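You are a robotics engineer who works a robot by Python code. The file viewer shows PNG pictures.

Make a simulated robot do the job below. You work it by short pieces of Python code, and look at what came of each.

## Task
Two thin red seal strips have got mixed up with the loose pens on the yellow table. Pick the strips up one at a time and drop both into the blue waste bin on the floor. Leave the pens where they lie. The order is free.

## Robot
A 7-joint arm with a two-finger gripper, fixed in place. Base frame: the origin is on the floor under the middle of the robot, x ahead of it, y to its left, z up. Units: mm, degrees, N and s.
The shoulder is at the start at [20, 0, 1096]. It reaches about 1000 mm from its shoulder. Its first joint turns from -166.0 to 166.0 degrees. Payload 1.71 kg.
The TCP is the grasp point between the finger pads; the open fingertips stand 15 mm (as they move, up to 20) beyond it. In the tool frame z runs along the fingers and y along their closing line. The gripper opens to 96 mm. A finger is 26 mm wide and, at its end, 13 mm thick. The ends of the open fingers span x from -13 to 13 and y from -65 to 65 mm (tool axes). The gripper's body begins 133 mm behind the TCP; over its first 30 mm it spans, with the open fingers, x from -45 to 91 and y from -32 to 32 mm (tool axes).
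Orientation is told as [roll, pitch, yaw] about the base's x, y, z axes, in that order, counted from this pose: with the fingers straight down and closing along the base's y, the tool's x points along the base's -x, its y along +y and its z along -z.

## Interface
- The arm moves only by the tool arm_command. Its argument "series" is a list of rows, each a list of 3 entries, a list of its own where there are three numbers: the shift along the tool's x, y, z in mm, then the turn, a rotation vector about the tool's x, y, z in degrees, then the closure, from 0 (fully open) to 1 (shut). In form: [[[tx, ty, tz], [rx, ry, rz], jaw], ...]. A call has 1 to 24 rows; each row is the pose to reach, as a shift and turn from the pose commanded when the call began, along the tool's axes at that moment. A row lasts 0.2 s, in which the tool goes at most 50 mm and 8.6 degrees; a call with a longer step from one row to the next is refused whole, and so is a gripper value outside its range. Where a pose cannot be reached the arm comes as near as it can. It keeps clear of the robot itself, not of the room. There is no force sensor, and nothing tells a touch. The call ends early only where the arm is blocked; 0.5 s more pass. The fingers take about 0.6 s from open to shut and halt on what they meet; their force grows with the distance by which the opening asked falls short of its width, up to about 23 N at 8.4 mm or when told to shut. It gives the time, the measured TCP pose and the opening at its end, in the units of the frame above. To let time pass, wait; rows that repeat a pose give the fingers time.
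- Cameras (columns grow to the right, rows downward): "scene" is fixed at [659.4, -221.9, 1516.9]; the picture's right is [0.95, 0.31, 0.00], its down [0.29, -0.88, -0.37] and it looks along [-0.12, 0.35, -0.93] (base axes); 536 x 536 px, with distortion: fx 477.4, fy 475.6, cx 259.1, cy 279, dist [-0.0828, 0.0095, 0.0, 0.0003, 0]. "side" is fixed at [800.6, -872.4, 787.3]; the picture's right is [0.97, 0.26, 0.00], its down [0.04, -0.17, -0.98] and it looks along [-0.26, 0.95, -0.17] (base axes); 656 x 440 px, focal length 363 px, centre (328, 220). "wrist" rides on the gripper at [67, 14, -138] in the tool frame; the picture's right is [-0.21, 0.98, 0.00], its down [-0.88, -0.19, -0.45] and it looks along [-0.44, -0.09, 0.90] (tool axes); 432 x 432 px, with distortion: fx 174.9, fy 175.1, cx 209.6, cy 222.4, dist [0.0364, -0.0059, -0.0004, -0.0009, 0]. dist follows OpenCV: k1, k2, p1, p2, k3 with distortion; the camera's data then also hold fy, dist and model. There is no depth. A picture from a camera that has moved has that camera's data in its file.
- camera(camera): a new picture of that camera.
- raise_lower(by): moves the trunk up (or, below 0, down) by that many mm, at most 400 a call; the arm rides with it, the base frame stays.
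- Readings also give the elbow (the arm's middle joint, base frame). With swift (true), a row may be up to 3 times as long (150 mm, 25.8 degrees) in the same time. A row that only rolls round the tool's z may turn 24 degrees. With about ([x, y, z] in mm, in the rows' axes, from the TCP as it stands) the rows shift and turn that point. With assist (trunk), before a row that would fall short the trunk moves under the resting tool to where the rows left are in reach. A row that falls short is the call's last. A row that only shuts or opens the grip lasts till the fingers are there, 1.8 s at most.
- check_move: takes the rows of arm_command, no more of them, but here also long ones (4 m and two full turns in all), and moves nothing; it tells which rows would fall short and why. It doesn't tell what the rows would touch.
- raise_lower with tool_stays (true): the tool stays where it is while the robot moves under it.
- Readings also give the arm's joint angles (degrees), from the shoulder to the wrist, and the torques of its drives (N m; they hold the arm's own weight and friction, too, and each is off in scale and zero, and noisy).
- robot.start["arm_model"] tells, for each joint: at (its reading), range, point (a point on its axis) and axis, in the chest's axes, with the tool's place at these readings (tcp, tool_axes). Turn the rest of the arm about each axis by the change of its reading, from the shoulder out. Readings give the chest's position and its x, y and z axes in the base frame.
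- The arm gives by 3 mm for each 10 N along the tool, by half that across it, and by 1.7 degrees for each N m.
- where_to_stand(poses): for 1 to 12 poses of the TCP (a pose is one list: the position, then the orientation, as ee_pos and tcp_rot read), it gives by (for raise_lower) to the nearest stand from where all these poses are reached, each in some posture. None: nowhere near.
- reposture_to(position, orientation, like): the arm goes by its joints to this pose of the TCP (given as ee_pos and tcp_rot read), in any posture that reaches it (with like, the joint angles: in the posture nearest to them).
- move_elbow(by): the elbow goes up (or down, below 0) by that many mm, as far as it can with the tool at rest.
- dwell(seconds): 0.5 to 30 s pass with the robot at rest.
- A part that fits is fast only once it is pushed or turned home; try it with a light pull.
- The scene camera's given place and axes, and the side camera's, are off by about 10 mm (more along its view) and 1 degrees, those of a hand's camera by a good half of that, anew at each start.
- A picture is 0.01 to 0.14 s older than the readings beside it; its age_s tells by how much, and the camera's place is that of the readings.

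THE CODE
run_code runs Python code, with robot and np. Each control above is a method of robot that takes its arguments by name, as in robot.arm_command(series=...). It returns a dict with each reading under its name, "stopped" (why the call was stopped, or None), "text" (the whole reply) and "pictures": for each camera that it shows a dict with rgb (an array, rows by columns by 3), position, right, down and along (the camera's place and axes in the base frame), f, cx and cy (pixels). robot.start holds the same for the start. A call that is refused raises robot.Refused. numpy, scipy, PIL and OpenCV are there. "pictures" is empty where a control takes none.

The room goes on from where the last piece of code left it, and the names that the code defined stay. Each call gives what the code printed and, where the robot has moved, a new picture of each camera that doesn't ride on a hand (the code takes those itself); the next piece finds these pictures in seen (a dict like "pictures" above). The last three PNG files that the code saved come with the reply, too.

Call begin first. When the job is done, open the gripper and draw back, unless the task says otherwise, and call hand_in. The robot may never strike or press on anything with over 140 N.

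Request:
begin()

```text
The code runs in /workdir/runs/start0.
t: 0.0
ee_pos: [419.5, -222.8, 989.7]
tcp_rot: [-0.1, 0.2, 0.1]
opening: 96.0
joint angles: [36.9, 19.8, 7.9, 114.8, -3.3, 44.8, -27.0]
joint torques: [-0.2, -18.07, 0.88, -6.48, -0.21, -0.41, -0.31]
elbow: [164.9, -98.8, 1461.4]
trunk travel left (down, up): [-175.0, 211.0]
chest position: [16.9, -0.0, 1095.9]
chest axes: [[0.9999, -0.0001, -0.0166], [0.0001, 1.0, 0.0], [0.0166, 0.0, 0.9999]]
at 0 s; pictures: scene, side
```

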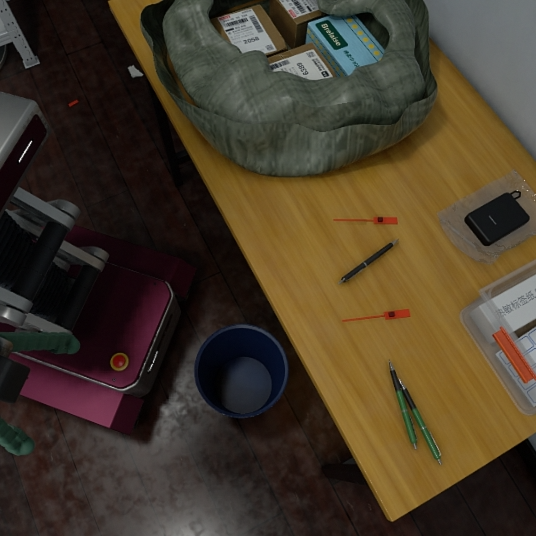

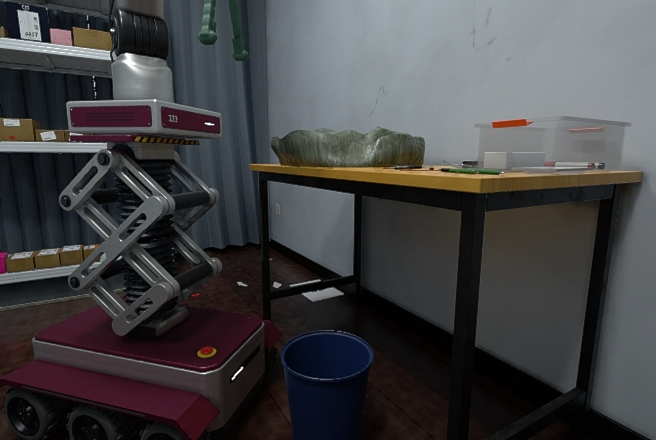

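```python
import numpy as np, cv2
from PIL import Image
s=robot.start
for k,v in s.items():
    if k!='pictures': print(k, v)
for k,p in s['pictures'].items():
    print(k,{a:b for a,b in p.items() if a!='rgb'})
def save(rgb,name,sc=2,box=None):
    im=Image.fromarray(rgb)
    if box: im=im.crop(box)
    im=im.resize((int(im.width*sc),int(im.height*sc)),Image.BICUBIC)
    im.save(name)
save(s['pictures']['scene']['rgb'],'a.png',4,(280,180,536,480))
save(s['pictures']['side']['rgb'],'b.png',2)
w=robot.camera(camera='wrist')
print(w['text'])
pw=w['pictures']['wrist']
print({a:b for a,b in pw.items() if a!='rgb'})
save(pw['rgb'],'c.png',2)
```

```text
stopped None
text t: 0.0
ee_pos: [419.5, -222.8, 989.7]
tcp_rot: [-0.1, 0.2, 0.1]
opening: 96.0
joint angles: [36.9, 19.8, 7.9, 114.8, -3.3, 44.8, -27.0]
joint torques: [-0.2, -18.07, 0.88, -6.48, -0.21, -0.41, -0.31]
elbow: [164.9, -98.8, 1461.4]
trunk travel left (down, up): [-175.0, 211.0]
chest position: [16.9, -0.0, 1095.9]
chest axes: [[0.9999, -0.0001, -0.0166], [0.0001, 1.0, 0.0], [0.0166, 0.0, 0.9999]]
t 0.0
ee_pos [419.5, -222.8, 989.7]
tcp_rot [-0.1, 0.2, 0.1]
opening 96.0
joint angles [36.9, 19.8, 7.9, 114.8, -3.3, 44.8, -27.0]
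joint torques [-0.2, -18.07, 0.88, -6.48, -0.21, -0.41, -0.31]
elbow [164.9, -98.8, 1461.4]
trunk travel left (down, up) [-175.0, 211.0]
chest position [16.9, -0.0, 1095.9]
chest axes [[0.9999, -0.0001, -0.0166], [0.0001, 1.0, 0.0], [0.0166, 0.0, 0.9999]]
arm_model {'at': [36.85, 19.8, 7.95, 114.85, -3.33, 44.77, -27.0], 'range': [[-164.0, 164.0], [-84.0, 118.0], [-147.0, 147.0], [2.0, 147.0], [-164.0, 164.0], [-115.0, 115.0], [-172.0, 172.0]], 'point': [[4.6, 0.0, -168.9], [1.8, 0.0, 0.5], [32.7, -24.5, 114.6], [136.8, -99.1, 368.6], [229.3, -148.1, 322.0], [378.4, -221.9, 163.9], [380.6, -222.0, 94.0]], 'axis': [[0.0166, 0.0, -0.9999], [0.5997, 0.8002, 0.01], [0.2554, -0.2032, 0.9453], [0.489, 0.8705, 0.055], [0.6495, -0.3214, -0.6891], [0.4544, 0.8907, 0.0129], [0.0318, -0.0018, -0.9995]], 'slides': [False, False, False, False, False, False, False], 'tcp': [386.5, -222.3, -93.0], 'tool_axes': [[-0.9995, 0.0007, -0.0318], [0.0007, 1.0, -0.0018], [0.0318, -0.0018, -0.9995]]}
scene {'position': array([ 659.4, -221.9, 1516.9]), 'right': array([0.9499, 0.3126, 0.    ]), 'down': array([ 0.2902, -0.8819, -0.3715]), 'along': array([-0.1161,  0.3529, -0.9284]), 'f': 477.4, 'cx': 259.1, 'cy': 279.0, 'fy': 475.6, 'dist': array([-0.0828,  0.0095,  0.    ,  0.0003,  0.    ]), 'model': 'radial', 'age_s': 0.022}
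wrist {'position': array([ 353.2, -206.7, 1127.4]), 'right': array([ 0.2053,  0.9787, -0.002 ]), 'down': array([ 0.8773, -0.1831,  0.4436]), 'along': array([ 0.4338, -0.0929, -0.8962]), 'f': 174.9, 'cx': 209.6, 'cy': 222.4, 'fy': 175.1, 'dist': array([ 0.0364, -0.0059, -0.0004, -0.0009,  0.    ]), 'model': 'radial', 'age_s': 0.04}
side {'position': array([ 800.6, -872.4,  787.3]), 'right': array([0.9655, 0.2603, 0.    ]), 'down': array([ 0.0449, -0.1667, -0.985 ]), 'along': array([-0.2564,  0.951 , -0.1726]), 'f': 362.7, 'cx': 328.0, 'cy': 220.0, 'age_s': 0.04}
taken
{'position': array([ 353.2, -206.7, 1127.4]), 'right': array([ 0.2053,  0.9787, -0.002 ]), 'down': array([ 0.8773, -0.1831,  0.4436]), 'along': array([ 0.4338, -0.0929, -0.8962]), 'f': 174.9, 'cx': 209.6, 'cy': 222.4, 'fy': 175.1, 'dist': array([ 0.0364, -0.0059, -0.0004, -0.0009,  0.    ]), 'model': 'radial', 'age_s': 0.04}
at 0 s; pictures: a.png, b.png, c.png
```

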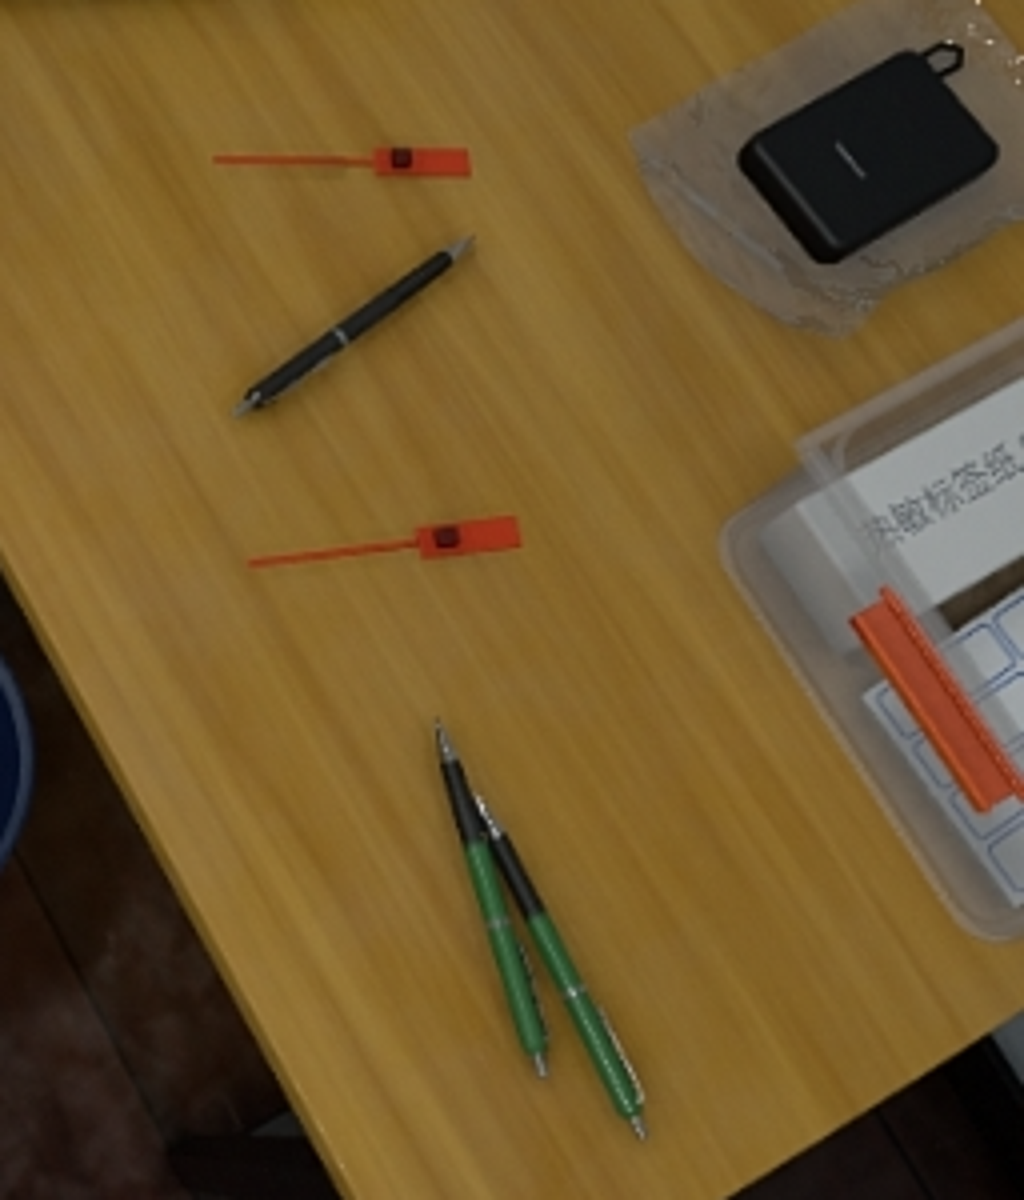

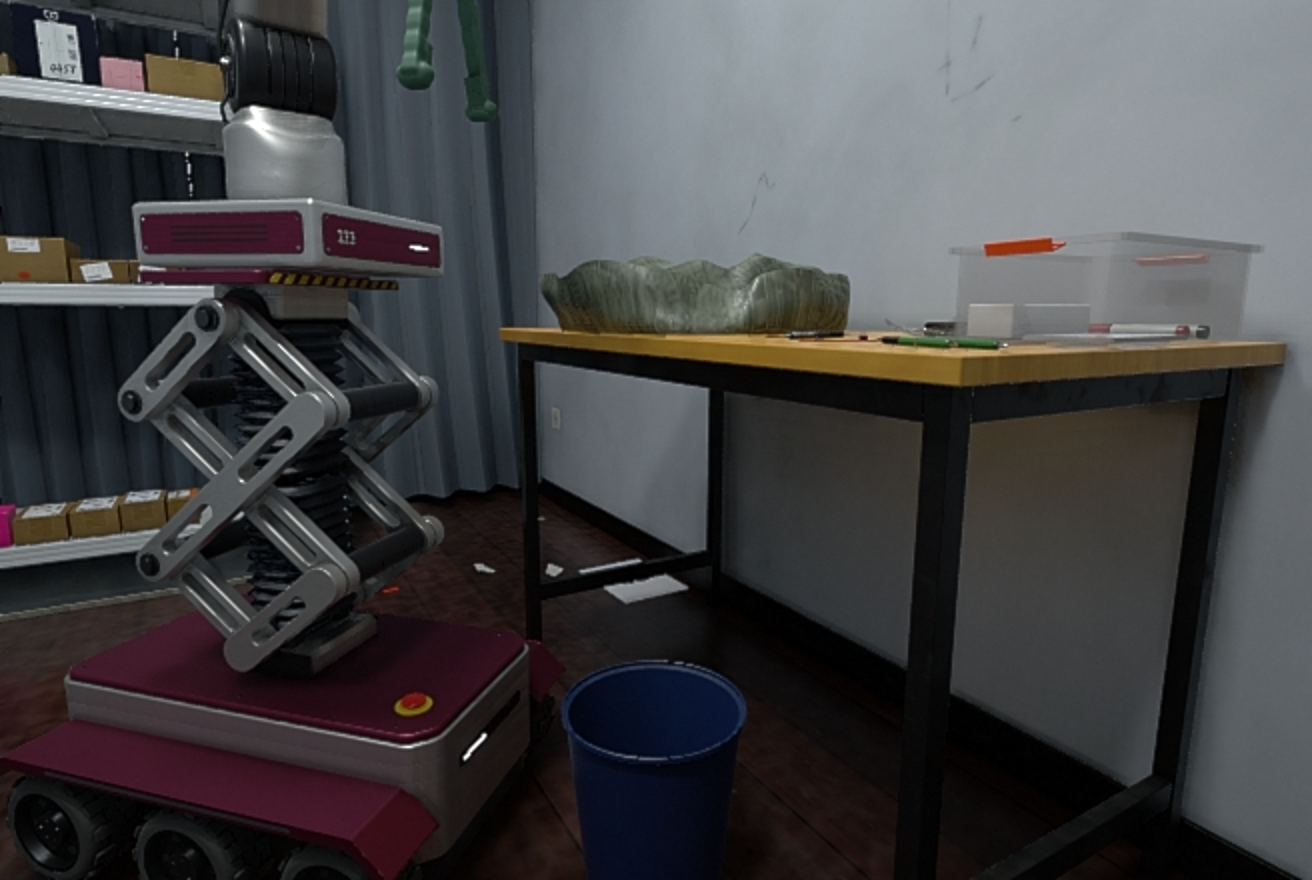

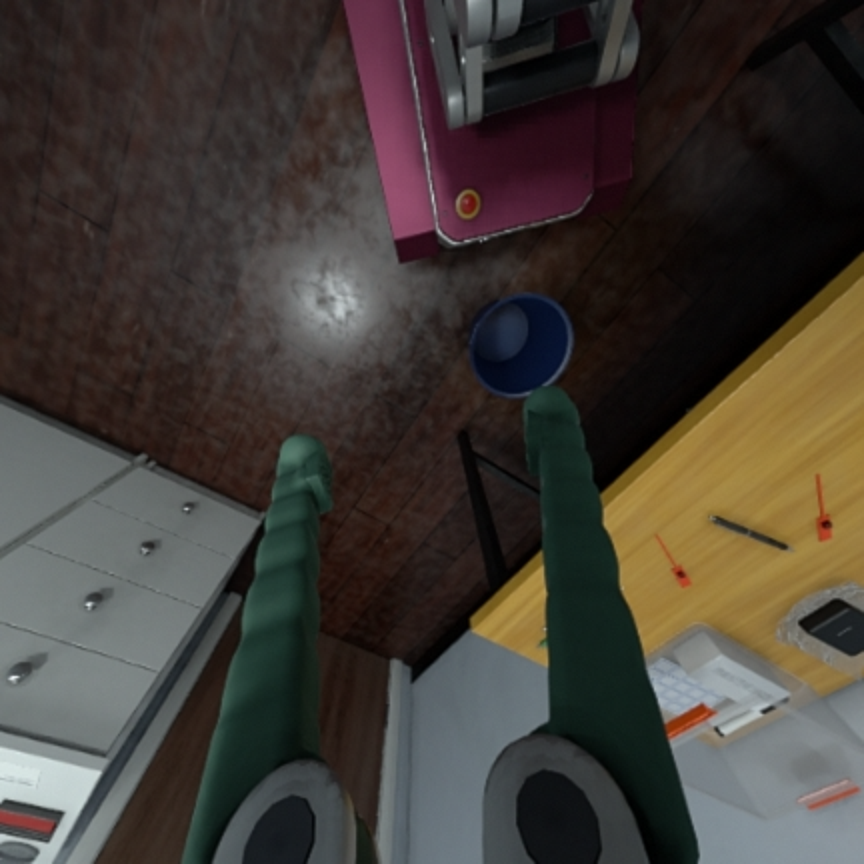

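```python
from scipy.spatial.transform import Rotation as Rot
R0=np.diag([-1.,1,-1])
def Rof(rpy): return Rot.from_euler('xyz',rpy,degrees=True).as_matrix()@R0
def rpyof(R): return Rot.from_matrix(R@R0.T).as_euler('xyz',degrees=True)
def KD(p):
    K=np.array([[p['f'],0,p['cx']],[0,p.get('fy',p['f']),p['cy']],[0,0,1.]])
    return K,np.array(p.get('dist',np.zeros(5)),float)
def ray(p,uv):
    K,D=KD(p)
    n=cv2.undistortPoints(np.array([[uv]],float),K,D)[0,0]
    d=n[0]*np.array(p['right'])+n[1]*np.array(p['down'])+np.array(p['along'])
    return np.array(p['position'],float),d/np.linalg.norm(d)
def onz(p,uv,z):
    o,d=ray(p,uv); return o+d*(z-o[2])/d[2]
def proj(p,X):
    K,D=KD(p); X=np.atleast_2d(X)-np.array(p['position'])
    c=np.c_[X@p['right'],X@p['down'],X@p['along']]
    return cv2.projectPoints(c,np.zeros(3),np.zeros(3),K,D)[0][:,0]
def tri(obs):
    A=np.zeros((3,3));b=np.zeros(3);rs=[]
    for p,uv in obs:
        o,d=ray(p,uv);M=np.eye(3)-np.outer(d,d);A+=M;b+=M@o;rs.append((o,M))
    X=np.linalg.solve(A,b)
    return X,[round(float(np.linalg.norm(M@(X-o))),1) for o,M in rs]
np.set_printoptions(precision=1,suppress=True)
sc=s['pictures']['scene'];sd=s['pictures']['side'];w0=pw
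print('A head',tri([(sc,(280+401/4,180+158/4)),(w0,(824/2,523/2))]))
print('B head',tri([(sc,(280+447/4,180+538/4)),(w0,(681/2,574/2))]))
print('A tail',tri([(sc,(280+214/4,180+160/4)),(w0,(818/2,475/2))]))
print('B tail',tri([(sc,(280+249/4,180+564/4)),(w0,(657/2,535/2))]))
print('corner',tri([(sc,(391,520)),(w0,(471/2,628/2)),(sd,(481,179))]))
print('corner',tri([(sc,(391,520)),(sd,(481,179))]))
print('bin',tri([(sc,(241,371)),(w0,(521/2,345/2)),(sd,(327,355))]))
print('estop',tri([(sc,(119,361)),(w0,(468/2,204/2)),(sd,(207,351))]))
```

```text
A head (array([738.7, 235.9, 764.8]), [5.9, 5.9])
B head (array([794.4,  69.3, 767. ]), [2.1, 2.1])
A tail (array([659.1, 206.6, 767.8]), [5.8, 5.8])
B tail (array([719. ,  33.4, 765.7]), [2.1, 2.1])
corner (array([ 877.7, -233.5,  748. ]), [8.9, 2.0, 9.7])
corner (array([ 877.7, -235.3,  748.8]), [9.2, 9.2])
bin (array([554.2,  -5.3, 263.1]), [15.4, 6.4, 10.0])
estop (array([246.7, -88.8, 276.9]), [19.6, 13.1, 7.4])
at 0 s; pictures: none, as the robot has not moved
```

```python
last=w
def pose(r=None):
    r=r or last
    return np.array(r['ee_pos'],float),Rof(r['tcp_rot'])
def rows_to(p0,Ra,p1,Rb,jaw,step=40,astep=7):
    d=Ra.T@(np.array(p1,float)-p0); rv=Rot.from_matrix(Ra.T@Rb).as_rotvec(degrees=True)
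    n=max(1,int(np.ceil(max(np.linalg.norm(d)/step,np.linalg.norm(rv)/astep))))
    return [[(d*i/n).tolist(),(rv*i/n).tolist(),float(jaw)] for i in range(1,n+1)]
print(w.keys())
for P,yaw in [((745,238,765),20),((797,70,765),25)]:
    for pitch in (0,-5,-10,-15,-20,-25):
        r=robot.where_to_stand(poses=[list(P)+[0,pitch,yaw]])
        print(P,pitch,r['text'])
for P in [(554,-5,450),(554,-5,550),(554,-5,400),(554,-5,350)]:
    r=robot.where_to_stand(poses=[list(P)+[0,0,0]]); print(P,r['text'])
```

```text
dict_keys(['stopped', 'text', 'taken', 'pictures'])
(745, 238, 765) 0 by: None
(745, 238, 765) -5 by: None
(745, 238, 765) -10 by: None
(745, 238, 765) -15 by: 0.0
(745, 238, 765) -20 by: 0.0
(745, 238, 765) -25 by: -100.0
(797, 70, 765) 0 by: None
(797, 70, 765) -5 by: None
(797, 70, 765) -10 by: None
(797, 70, 765) -15 by: None
(797, 70, 765) -20 by: 0.0
(797, 70, 765) -25 by: -100.0
(554, -5, 450) by: -100.0
(554, -5, 550) by: -100.0
(554, -5, 400) by: -100.0
(554, -5, 350) by: -100.0
at 0 s; pictures: scene, side
```

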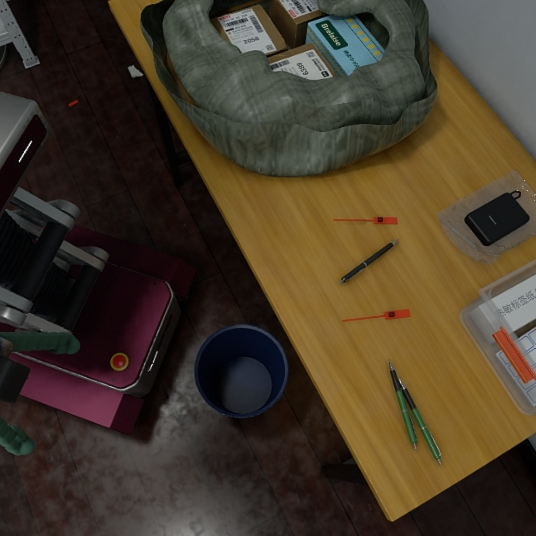

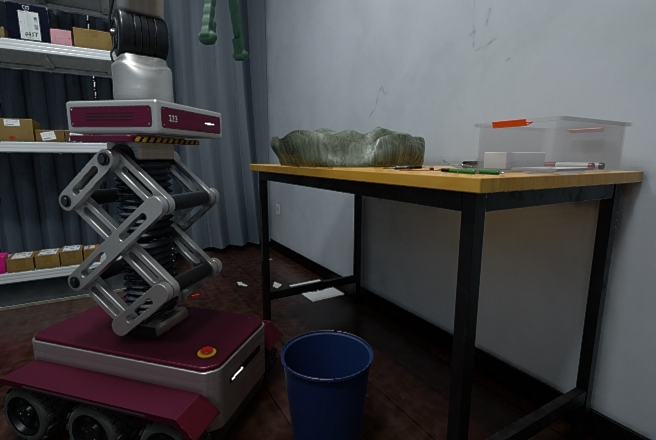

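```python
last=robot.raise_lower(by=-100); print(last['text'])
JAW=0.0
def move(P,rpy,jaw=None,step=40,astep=7,check=True,verbose=True):
    global last,JAW
    if jaw is not None: JAW=jaw
    p0,Ra=pose()
    Rb=Rof(rpy) if np.ndim(rpy)==1 else rpy
    rows=rows_to(p0,Ra,P,Rb,JAW,step,astep)
    assert len(rows)<=24,len(rows)
    if check:
        c=robot.check_move(series=rows)
        if verbose: print('check:',c['text'][:300])
    last=robot.arm_command(series=rows)
    if verbose: print({k:last[k] for k in ('t','stopped','ee_pos','tcp_rot','opening','joint angles','joint torques','elbow','chest position')})
    return last
shots=[]
def shot(name=None,sc=2,box=None):
    p=robot.camera(camera='wrist')['pictures']['wrist']
    p['tcp']=pose(); shots.append(p)
    if name: save(p['rgb'],name,sc,box)
    return p
p0,Ra=pose()
print(robot.check_move(series=rows_to(p0,Ra,(650,50,920),Rof([0,-20,20]),0))['text'])
```

```text
t: 1.8
ee_pos: [420.3, -221.6, 889.2]
tcp_rot: [-0.1, 0.2, 0.0]
opening: 96.0
joint angles: [36.6, 20.2, 8.0, 114.6, -3.5, 44.7, -26.6]
joint torques: [-0.26, -17.74, 0.5, -6.29, -0.22, -0.41, -0.16]
elbow: [162.8, -98.0, 1365.2]
trunk travel left (down, up): [-75.0, 311.0]
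chest position: [16.7, -0.0, 997.7]
chest axes: [[0.9999, -0.0001, -0.0166], [0.0001, 1.0, 0.0], [0.0166, 0.0, 0.9999]]
every row is in reach
at 2 s; pictures: scene, side
```

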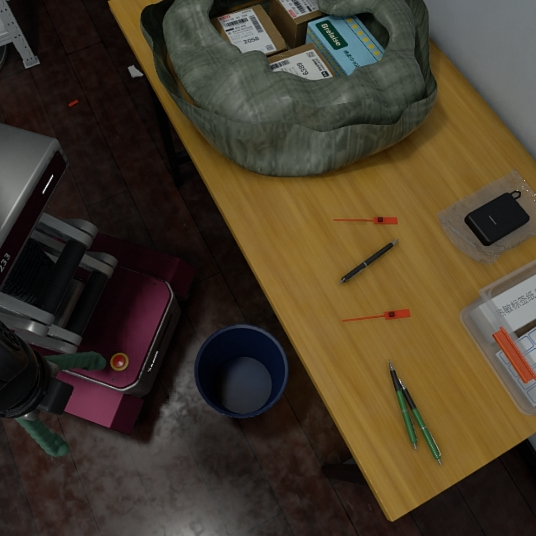

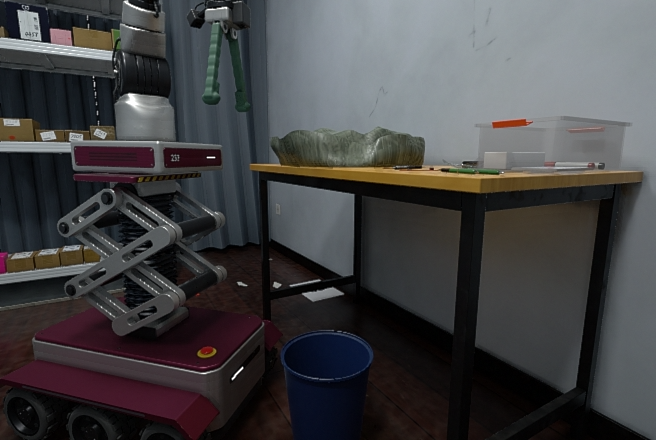

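```python
move((680,50,890),[0,-15,20],0)
p=shot('a.png',2.5)
```

```text
check: every row is in reach
{'t': 4.9, 'stopped': None, 'ee_pos': [676.9, 48.8, 890.5], 'tcp_rot': [-0.2, -15.3, 20.1], 'opening': 96.0, 'joint angles': [6.9, 37.1, 14.9, 86.3, -7.5, 42.0, -11.2], 'joint torques': [-0.42, -24.86, 2.23, -7.28, -0.13, -0.65, -0.35], 'elbow': [294.1, -20.7, 1296.4], 'chest position': [16.5, -0.0, 997.7]}
at 5 s; pictures: scene, side, a.png
```

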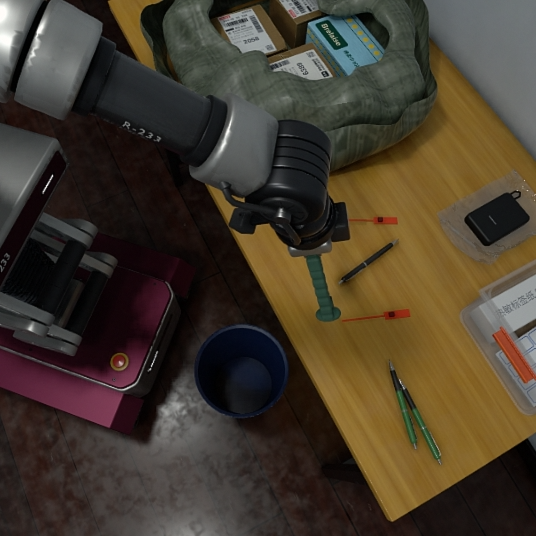

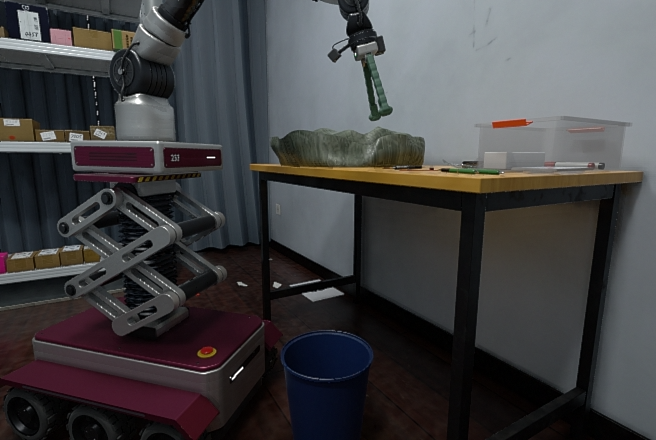

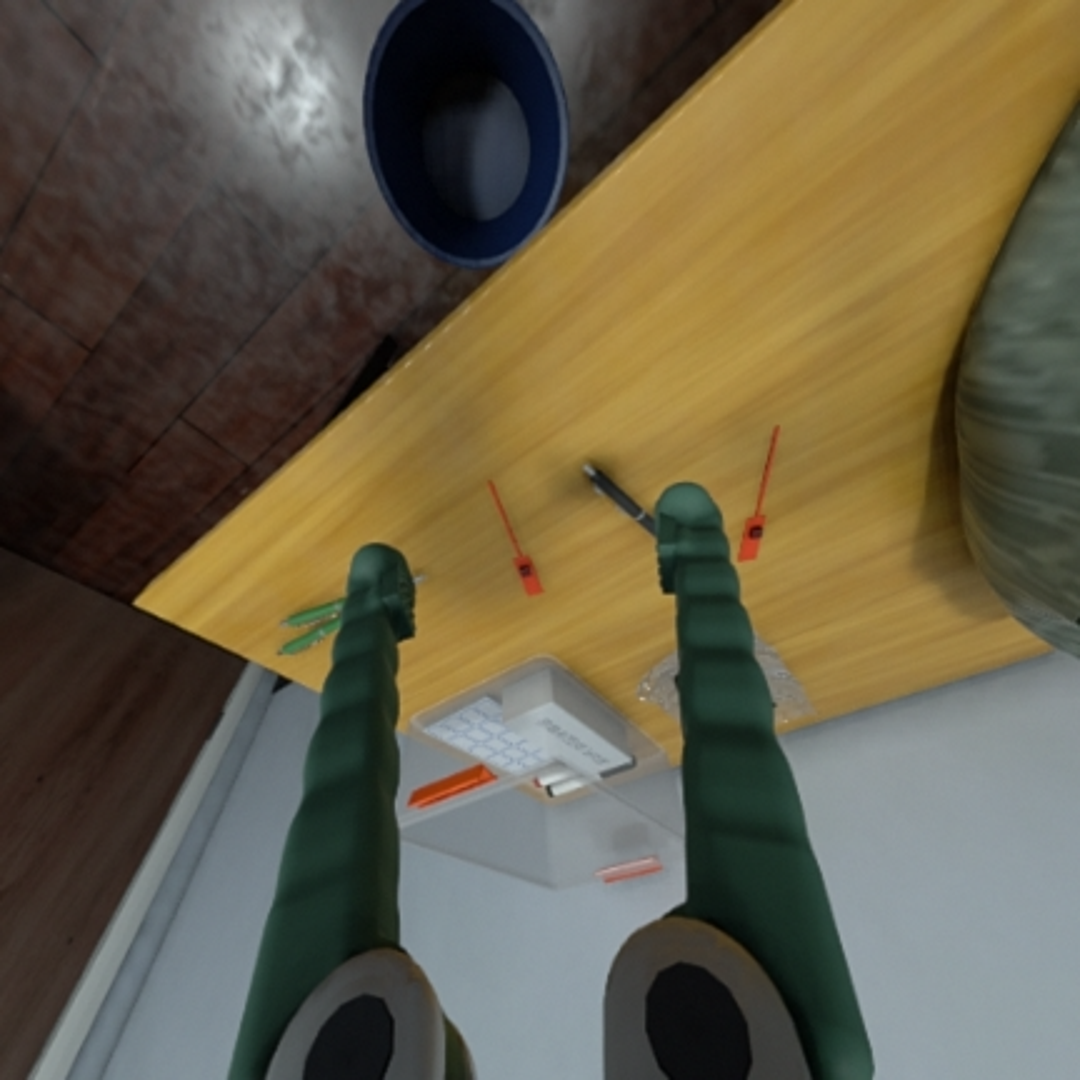

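```python
move((760,-30,840),[0,-20,20],0)
p=shot('a.png',2.5)
move((700,190,840),[0,-15,20],0)
p=shot('b.png',2.5)
move((770,70,820),[0,-22,25],0)
p=shot('c.png',2.5)
```

```text
check: every row is in reach
{'t': 6.2, 'stopped': None, 'ee_pos': [761.8, -28.9, 839.2], 'tcp_rot': [0.0, -19.5, 20.2], 'opening': 96.0, 'joint angles': [13.8, 51.0, 16.6, 69.7, -6.9, 41.8, -21.0], 'joint torques': [0.13, -28.85, 2.98, -8.08, -0.04, -0.78, -0.34], 'elbow': [349.1, -72.7, 1221.1], 'chest position': [16.6, -0.0, 997.7]}
check: every row is in reach
{'t': 7.9, 'stopped': None, 'ee_pos': [701.6, 189.9, 840.1], 'tcp_rot': [0.2, -15.1, 19.5], 'opening': 96.0, 'joint angles': [-10.2, 46.7, 9.4, 76.1, -8.9, 41.8, 2.1], 'joint torques': [-0.78, -28.34, 2.04, -7.51, -0.05, -0.63, -0.31], 'elbow': [332.6, 64.0, 1248.3], 'chest position': [17.0, -0.2, 997.7]}
check: every row is in reach
{'t': 9.3, 'stopped': None, 'ee_pos': [770.4, 67.8, 822.1], 'tcp_rot': [-0.1, -22.1, 25.1], 'opening': 96.0, 'joint angles': [6.4, 52.3, 16.6, 71.1, -7.7, 36.5, -18.2], 'joint torques': [-0.81, -29.71, 2.86, -7.49, -0.07, -0.91, -0.22], 'elbow': [359.7, -29.2, 1215.0], 'chest position': [16.8, -0.0, 997.7]}
at 9 s; pictures: scene, side, a.png, b.png, c.png
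```

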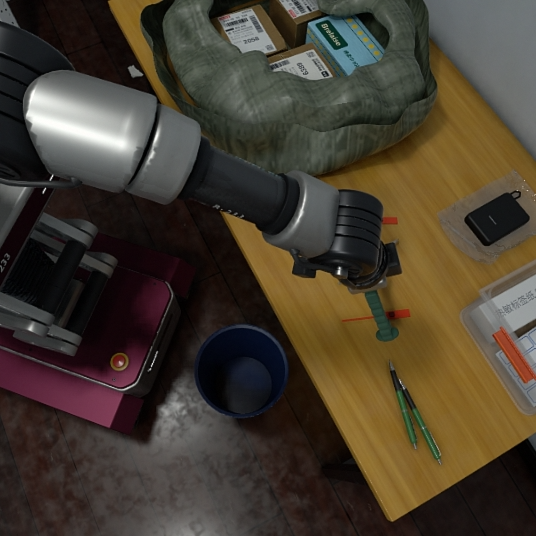

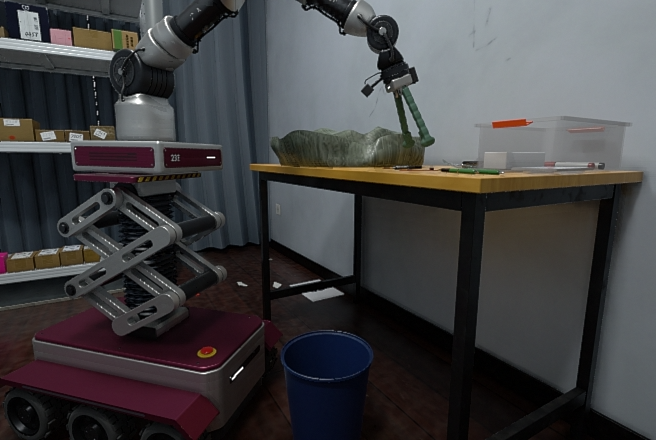

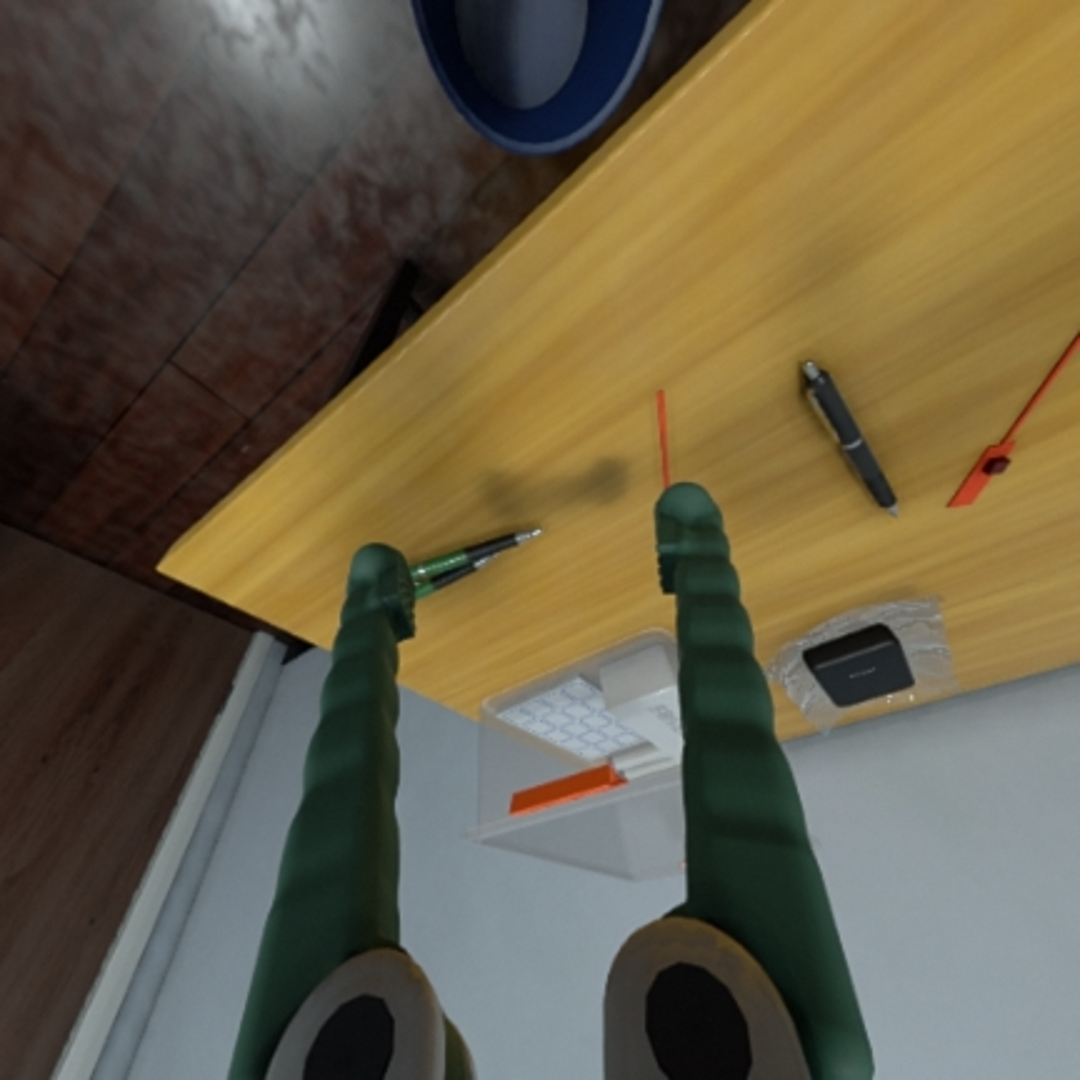

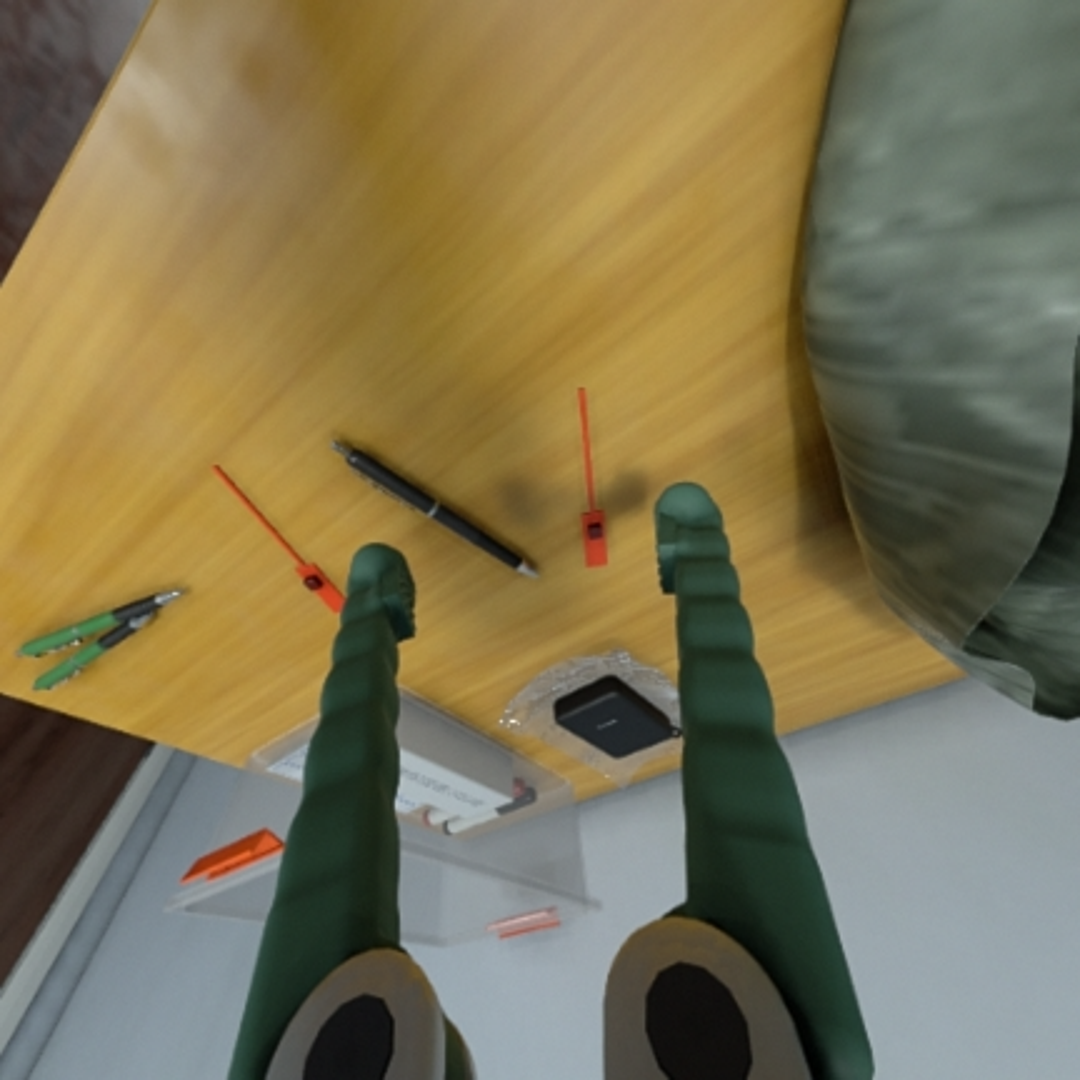

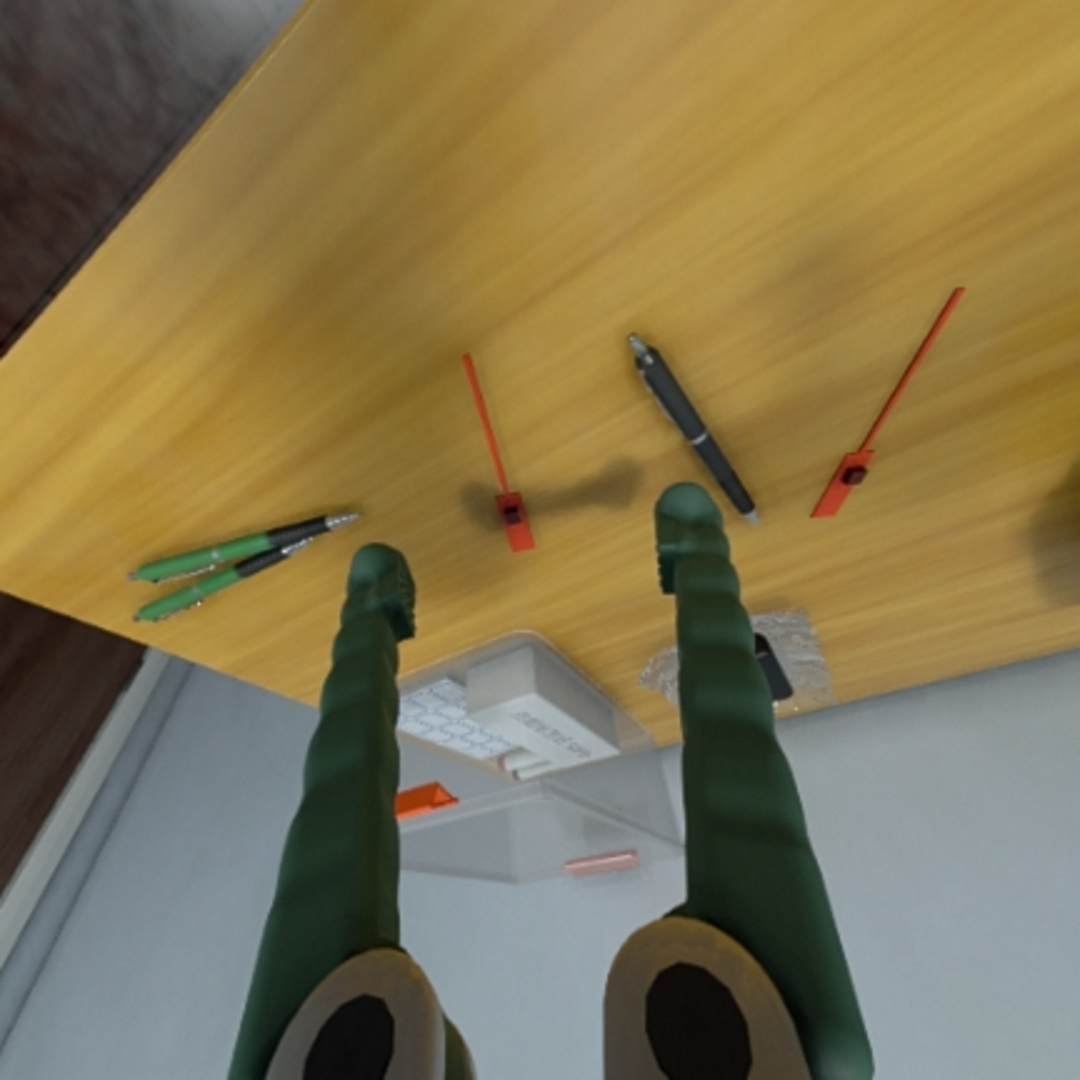

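```python
from scipy.optimize import least_squares
O={0:dict(At=(778,426),Ah=(756,532),Ae=(747,560),Bt=(490,481),Bh=(525,570),Be=(535,594),pb=(587,466),co=(133,603)),
1:dict(Bt=(660,391),Ah=(997,465),Ae=(959,506),pb=(807,363),pt=(897,516),co=(157,569),gt=(541,531)),
2:dict(At=(582,388),Ah=(595,531),Ae=(596,566),Bt=(215,466),Bh=(313,583),pb=(334,443),pt=(538,576),gt=(185,592)),
3:dict(At=(961,288),Ah=(855,476),Ae=(823,516),Bt=(466,354),Bh=(512,516),Be=(523,549),pb=(632,337),pt=(759,524),gt=(360,515))}
px=lambda uv,k=2.5:((uv[0]+.5)/k-.5,(uv[1]+.5)/k-.5)
obs=[(shots[i],n,px(uv)) for i in O for n,uv in O[i].items()]
w0['tcp']=(np.array(s['ee_pos']),Rof(s['tcp_rot']))
obs+=[(w0,n,px(uv,2)) for n,uv in dict(Ah=(824,523),Bh=(681,574),At=(818,475),Bt=(657,535),co=(471,628),pb=(709,516),pt=(793,550)).items()]
names=sorted({n for _,n,_ in obs})
X0={n:tri([(p,uv) for p,m,uv in obs if m==n]) for n in names}
for n in names: print(n,X0[n])
def corr(p,c):
    Rt=p['tcp'][1]; dR=Rt@Rot.from_rotvec(c[3:6],degrees=True).as_matrix()@Rt.T
    q=dict(p); q['position']=p['position']+Rt@c[:3]
    for k in('right','down','along'): q[k]=dR@p[k]
    return q
def res(x):
    c=x[:6];X=dict(zip(names,x[6:].reshape(-1,3)))
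    r=[(proj(corr(p,c),X[n])[0]-uv)/0.5 for p,n,uv in obs]
    r.append(c[:3]/3.5);r.append(c[3:]/0.5)
    z=np.array([X[n][2] for n in('At','Ae','Bt','Be')]); r.append((z-z.mean())/0.5)
    return np.concatenate(r)
f=least_squares(res,np.r_[np.zeros(6),np.concatenate([X0[n][0] for n in names])])
C=f.x[:6];X=dict(zip(names,f.x[6:].reshape(-1,3)))
cov=np.linalg.inv(f.jac.T@f.jac)
print(C,np.sqrt(np.diag(cov))[:9],np.sqrt(np.mean(f.fun**2)))
for n in names: print(n,X[n])
last=robot.arm_command(series=[[[0,0,0],[0,0,0],0.6]]*2);print(last['opening'],last['ee_pos'])
p=shot('a.png',2.5)
last=robot.arm_command(series=[[[0,0,0],[0,0,0],1.0]]*2);print(last['opening'],last['ee_pos'])
p=shot('b.png',2.5)
JAW=1
print(proj(corr(p,C),[pose()[0],pose()[0]+pose()[1]@[0,0,15],pose()[0]+pose()[1]@[0,0,20]])*2.5)
save(robot.camera(camera='side')['pictures']['side']['rgb'],'c.png',8,(360,80,480,190))
```

```text
Ae (array([783.1, 253.6, 750.6]), [0.7, 1.6, 0.6, 1.2])
Ah (array([753.3, 245. , 752.6]), [0.3, 1.2, 0.4, 1.8, 2.0])
At (array([673.2, 218.3, 750.4]), [0.8, 0.3, 0.4, 0.5])
Be (array([818.9,  84.8, 768.7]), [0.1, 0.1])
Bh (array([811.2,  77.4, 751.8]), [1.2, 0.2, 1.0, 0.3])
Bt (array([736.1,  42. , 746.5]), [1.1, 0.9, 0.2, 0.9, 1.0])
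co (array([ 886.7, -233.1,  741.8]), [0.7, 1.6, 2.0])
gt (array([829.1,  -0.1, 748.1]), [0.8, 0.6, 1.1])
pb (array([714.3, 103.4, 750. ]), [0.7, 0.7, 0.7, 0.7, 0.5])
pt (array([793.2, 217.2, 752.5]), [1.0, 0.5, 1.5, 1.0])
[ 3.8 -3.1 -5.9  0.2 -0.   0. ] [1.8 2.7 2.8 0.1 0.2 0.1 2.2 2.8 2.6] 0.8637012323252219
Ae [781.1 249.6 753. ]
Ah [750.2 239.8 756.8]
At [670.2 214.  753.1]
Be [836.4  85.1 752.8]
Bh [807.1  72.  757.3]
Bt [732.   36.5 752.2]
co [ 881.7 -237.6  749.2]
gt [824.9  -5.7 753.4]
pb [710.9  97.7 754.9]
pt [790.2 212.  756.4]
38.1 [770.6, 68.3, 822.1]
0.3 [770.8, 68.2, 822.5]
[[533.1 558.2]
 [532.5 541.2]
 [532.3 536.1]]
at 11 s; pictures: scene, side, a.png, b.png, c.png
```

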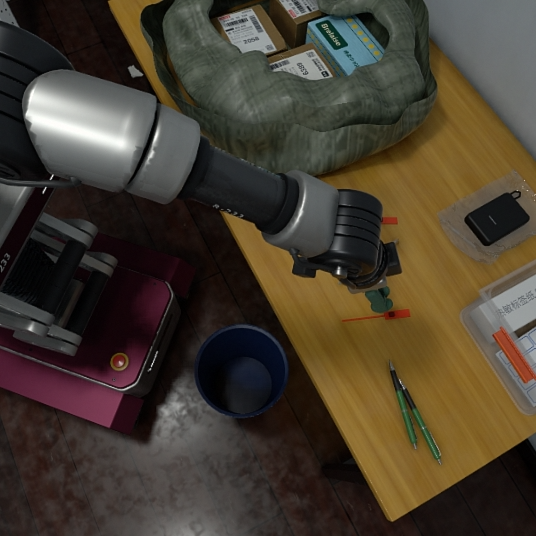

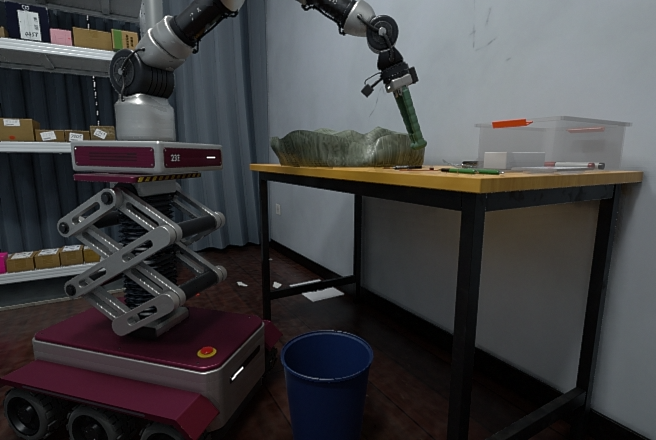

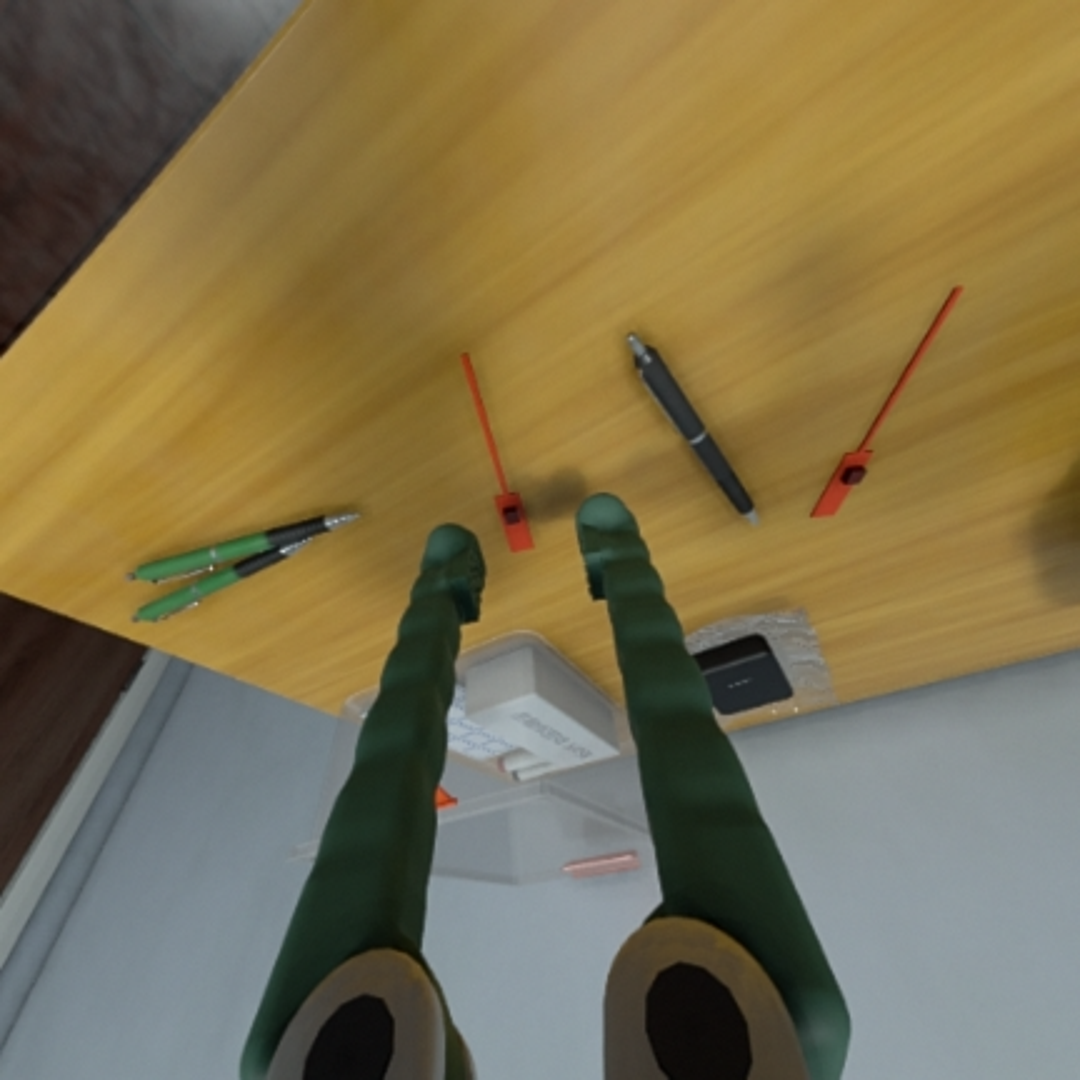

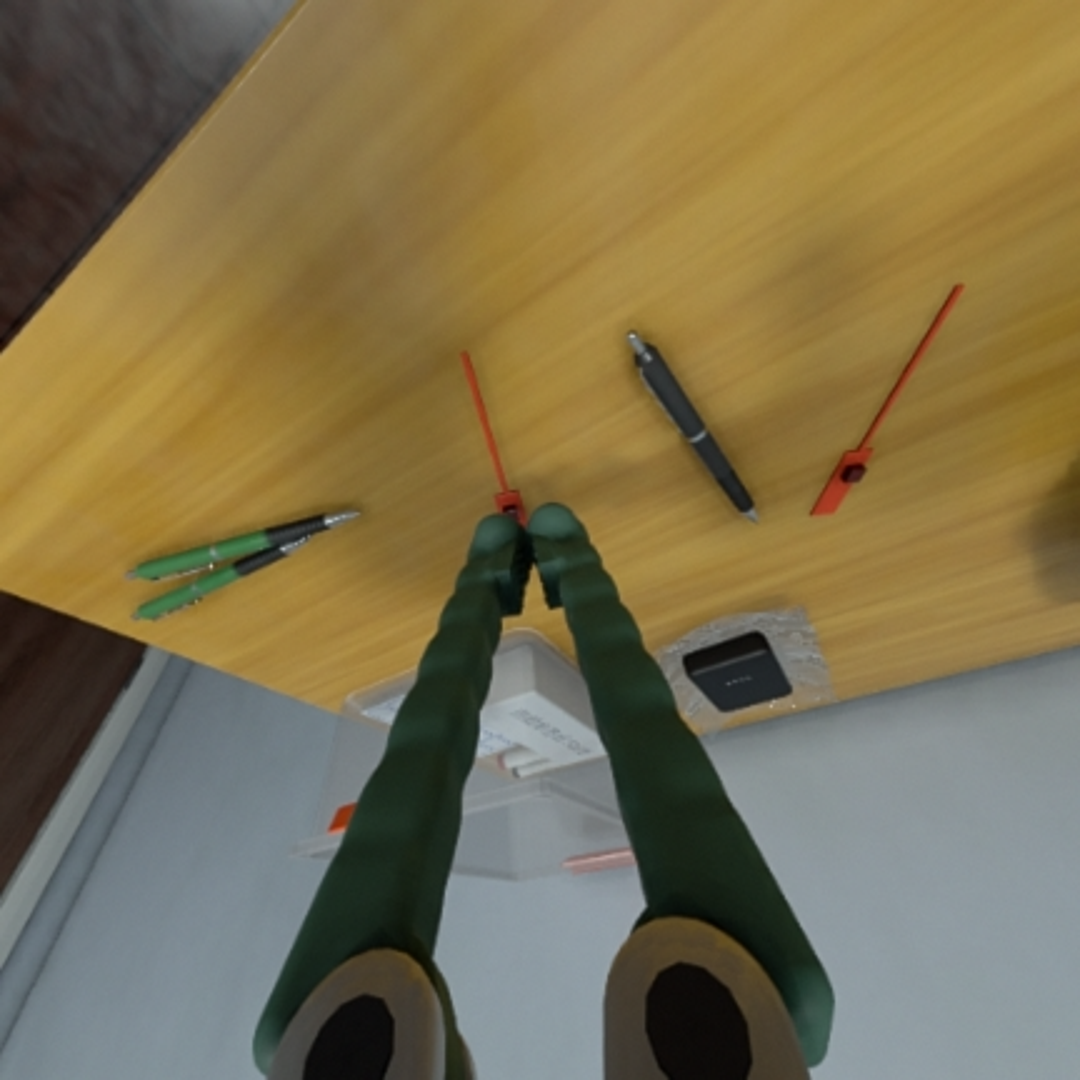

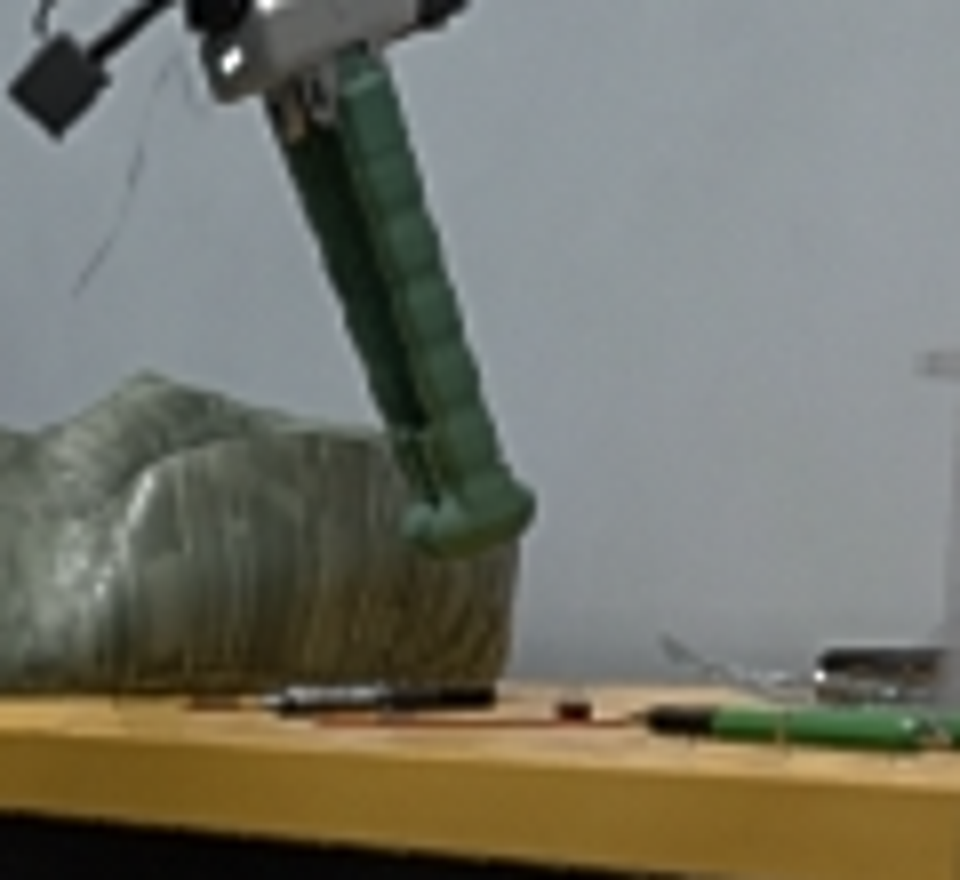

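```python
p0,Ra=pose()
for n,yaw in(('B',25),('A',18)):
    d=X[n+'e']-X[n+'t'];print(n,np.degrees(np.arctan2(d[1],d[0])),np.linalg.norm(d))
    for pitch in(-8,-10,-12,-14,-16,-18,-20):
        P=X[n+'h']+[2,1,16]
        print(pitch,robot.check_move(series=rows_to(p0,Ra,P,Rof([0,pitch,yaw]),1))['text'][:250])
save(shots[-1]['rgb'],'a.png',12,(175,180,255,260))
save(shots[-2]['rgb'],'b.png',10,(160,180,260,260))
```

```text
B 24.97092582431901 115.12957263690357
-8 would fall short: row 3 (row 3: the arm is stretched; short by 8.0 mm and 2.0 degrees; no clear posture reaches the last pose from here; it does with the tool turned by [13.0, -27.0, 0.0] degrees about the base axes; with assist the robot looks for a
-10 would fall short: row 2 (row 2: the arm is stretched; short by 4.0 mm and 1.0 degrees; no clear posture reaches the last pose from here; it does with the tool turned by [6.0, -14.0, 0.0] degrees about the base axes; with assist the robot looks for a 
-12 every row is in reach
-14 every row is in reach
-16 every row is in reach
-18 every row is in reach
-20 every row is in reach
A 17.804159927941324 116.41479917281306
-8 every row is in reach
-10 every row is in reach
-12 every row is in reach
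-14 every row is in reach
-16 every row is in reach
-18 every row is in reach
-20 every row is in reach
at 11 s; pictures: scene, side, a.png, b.png
```

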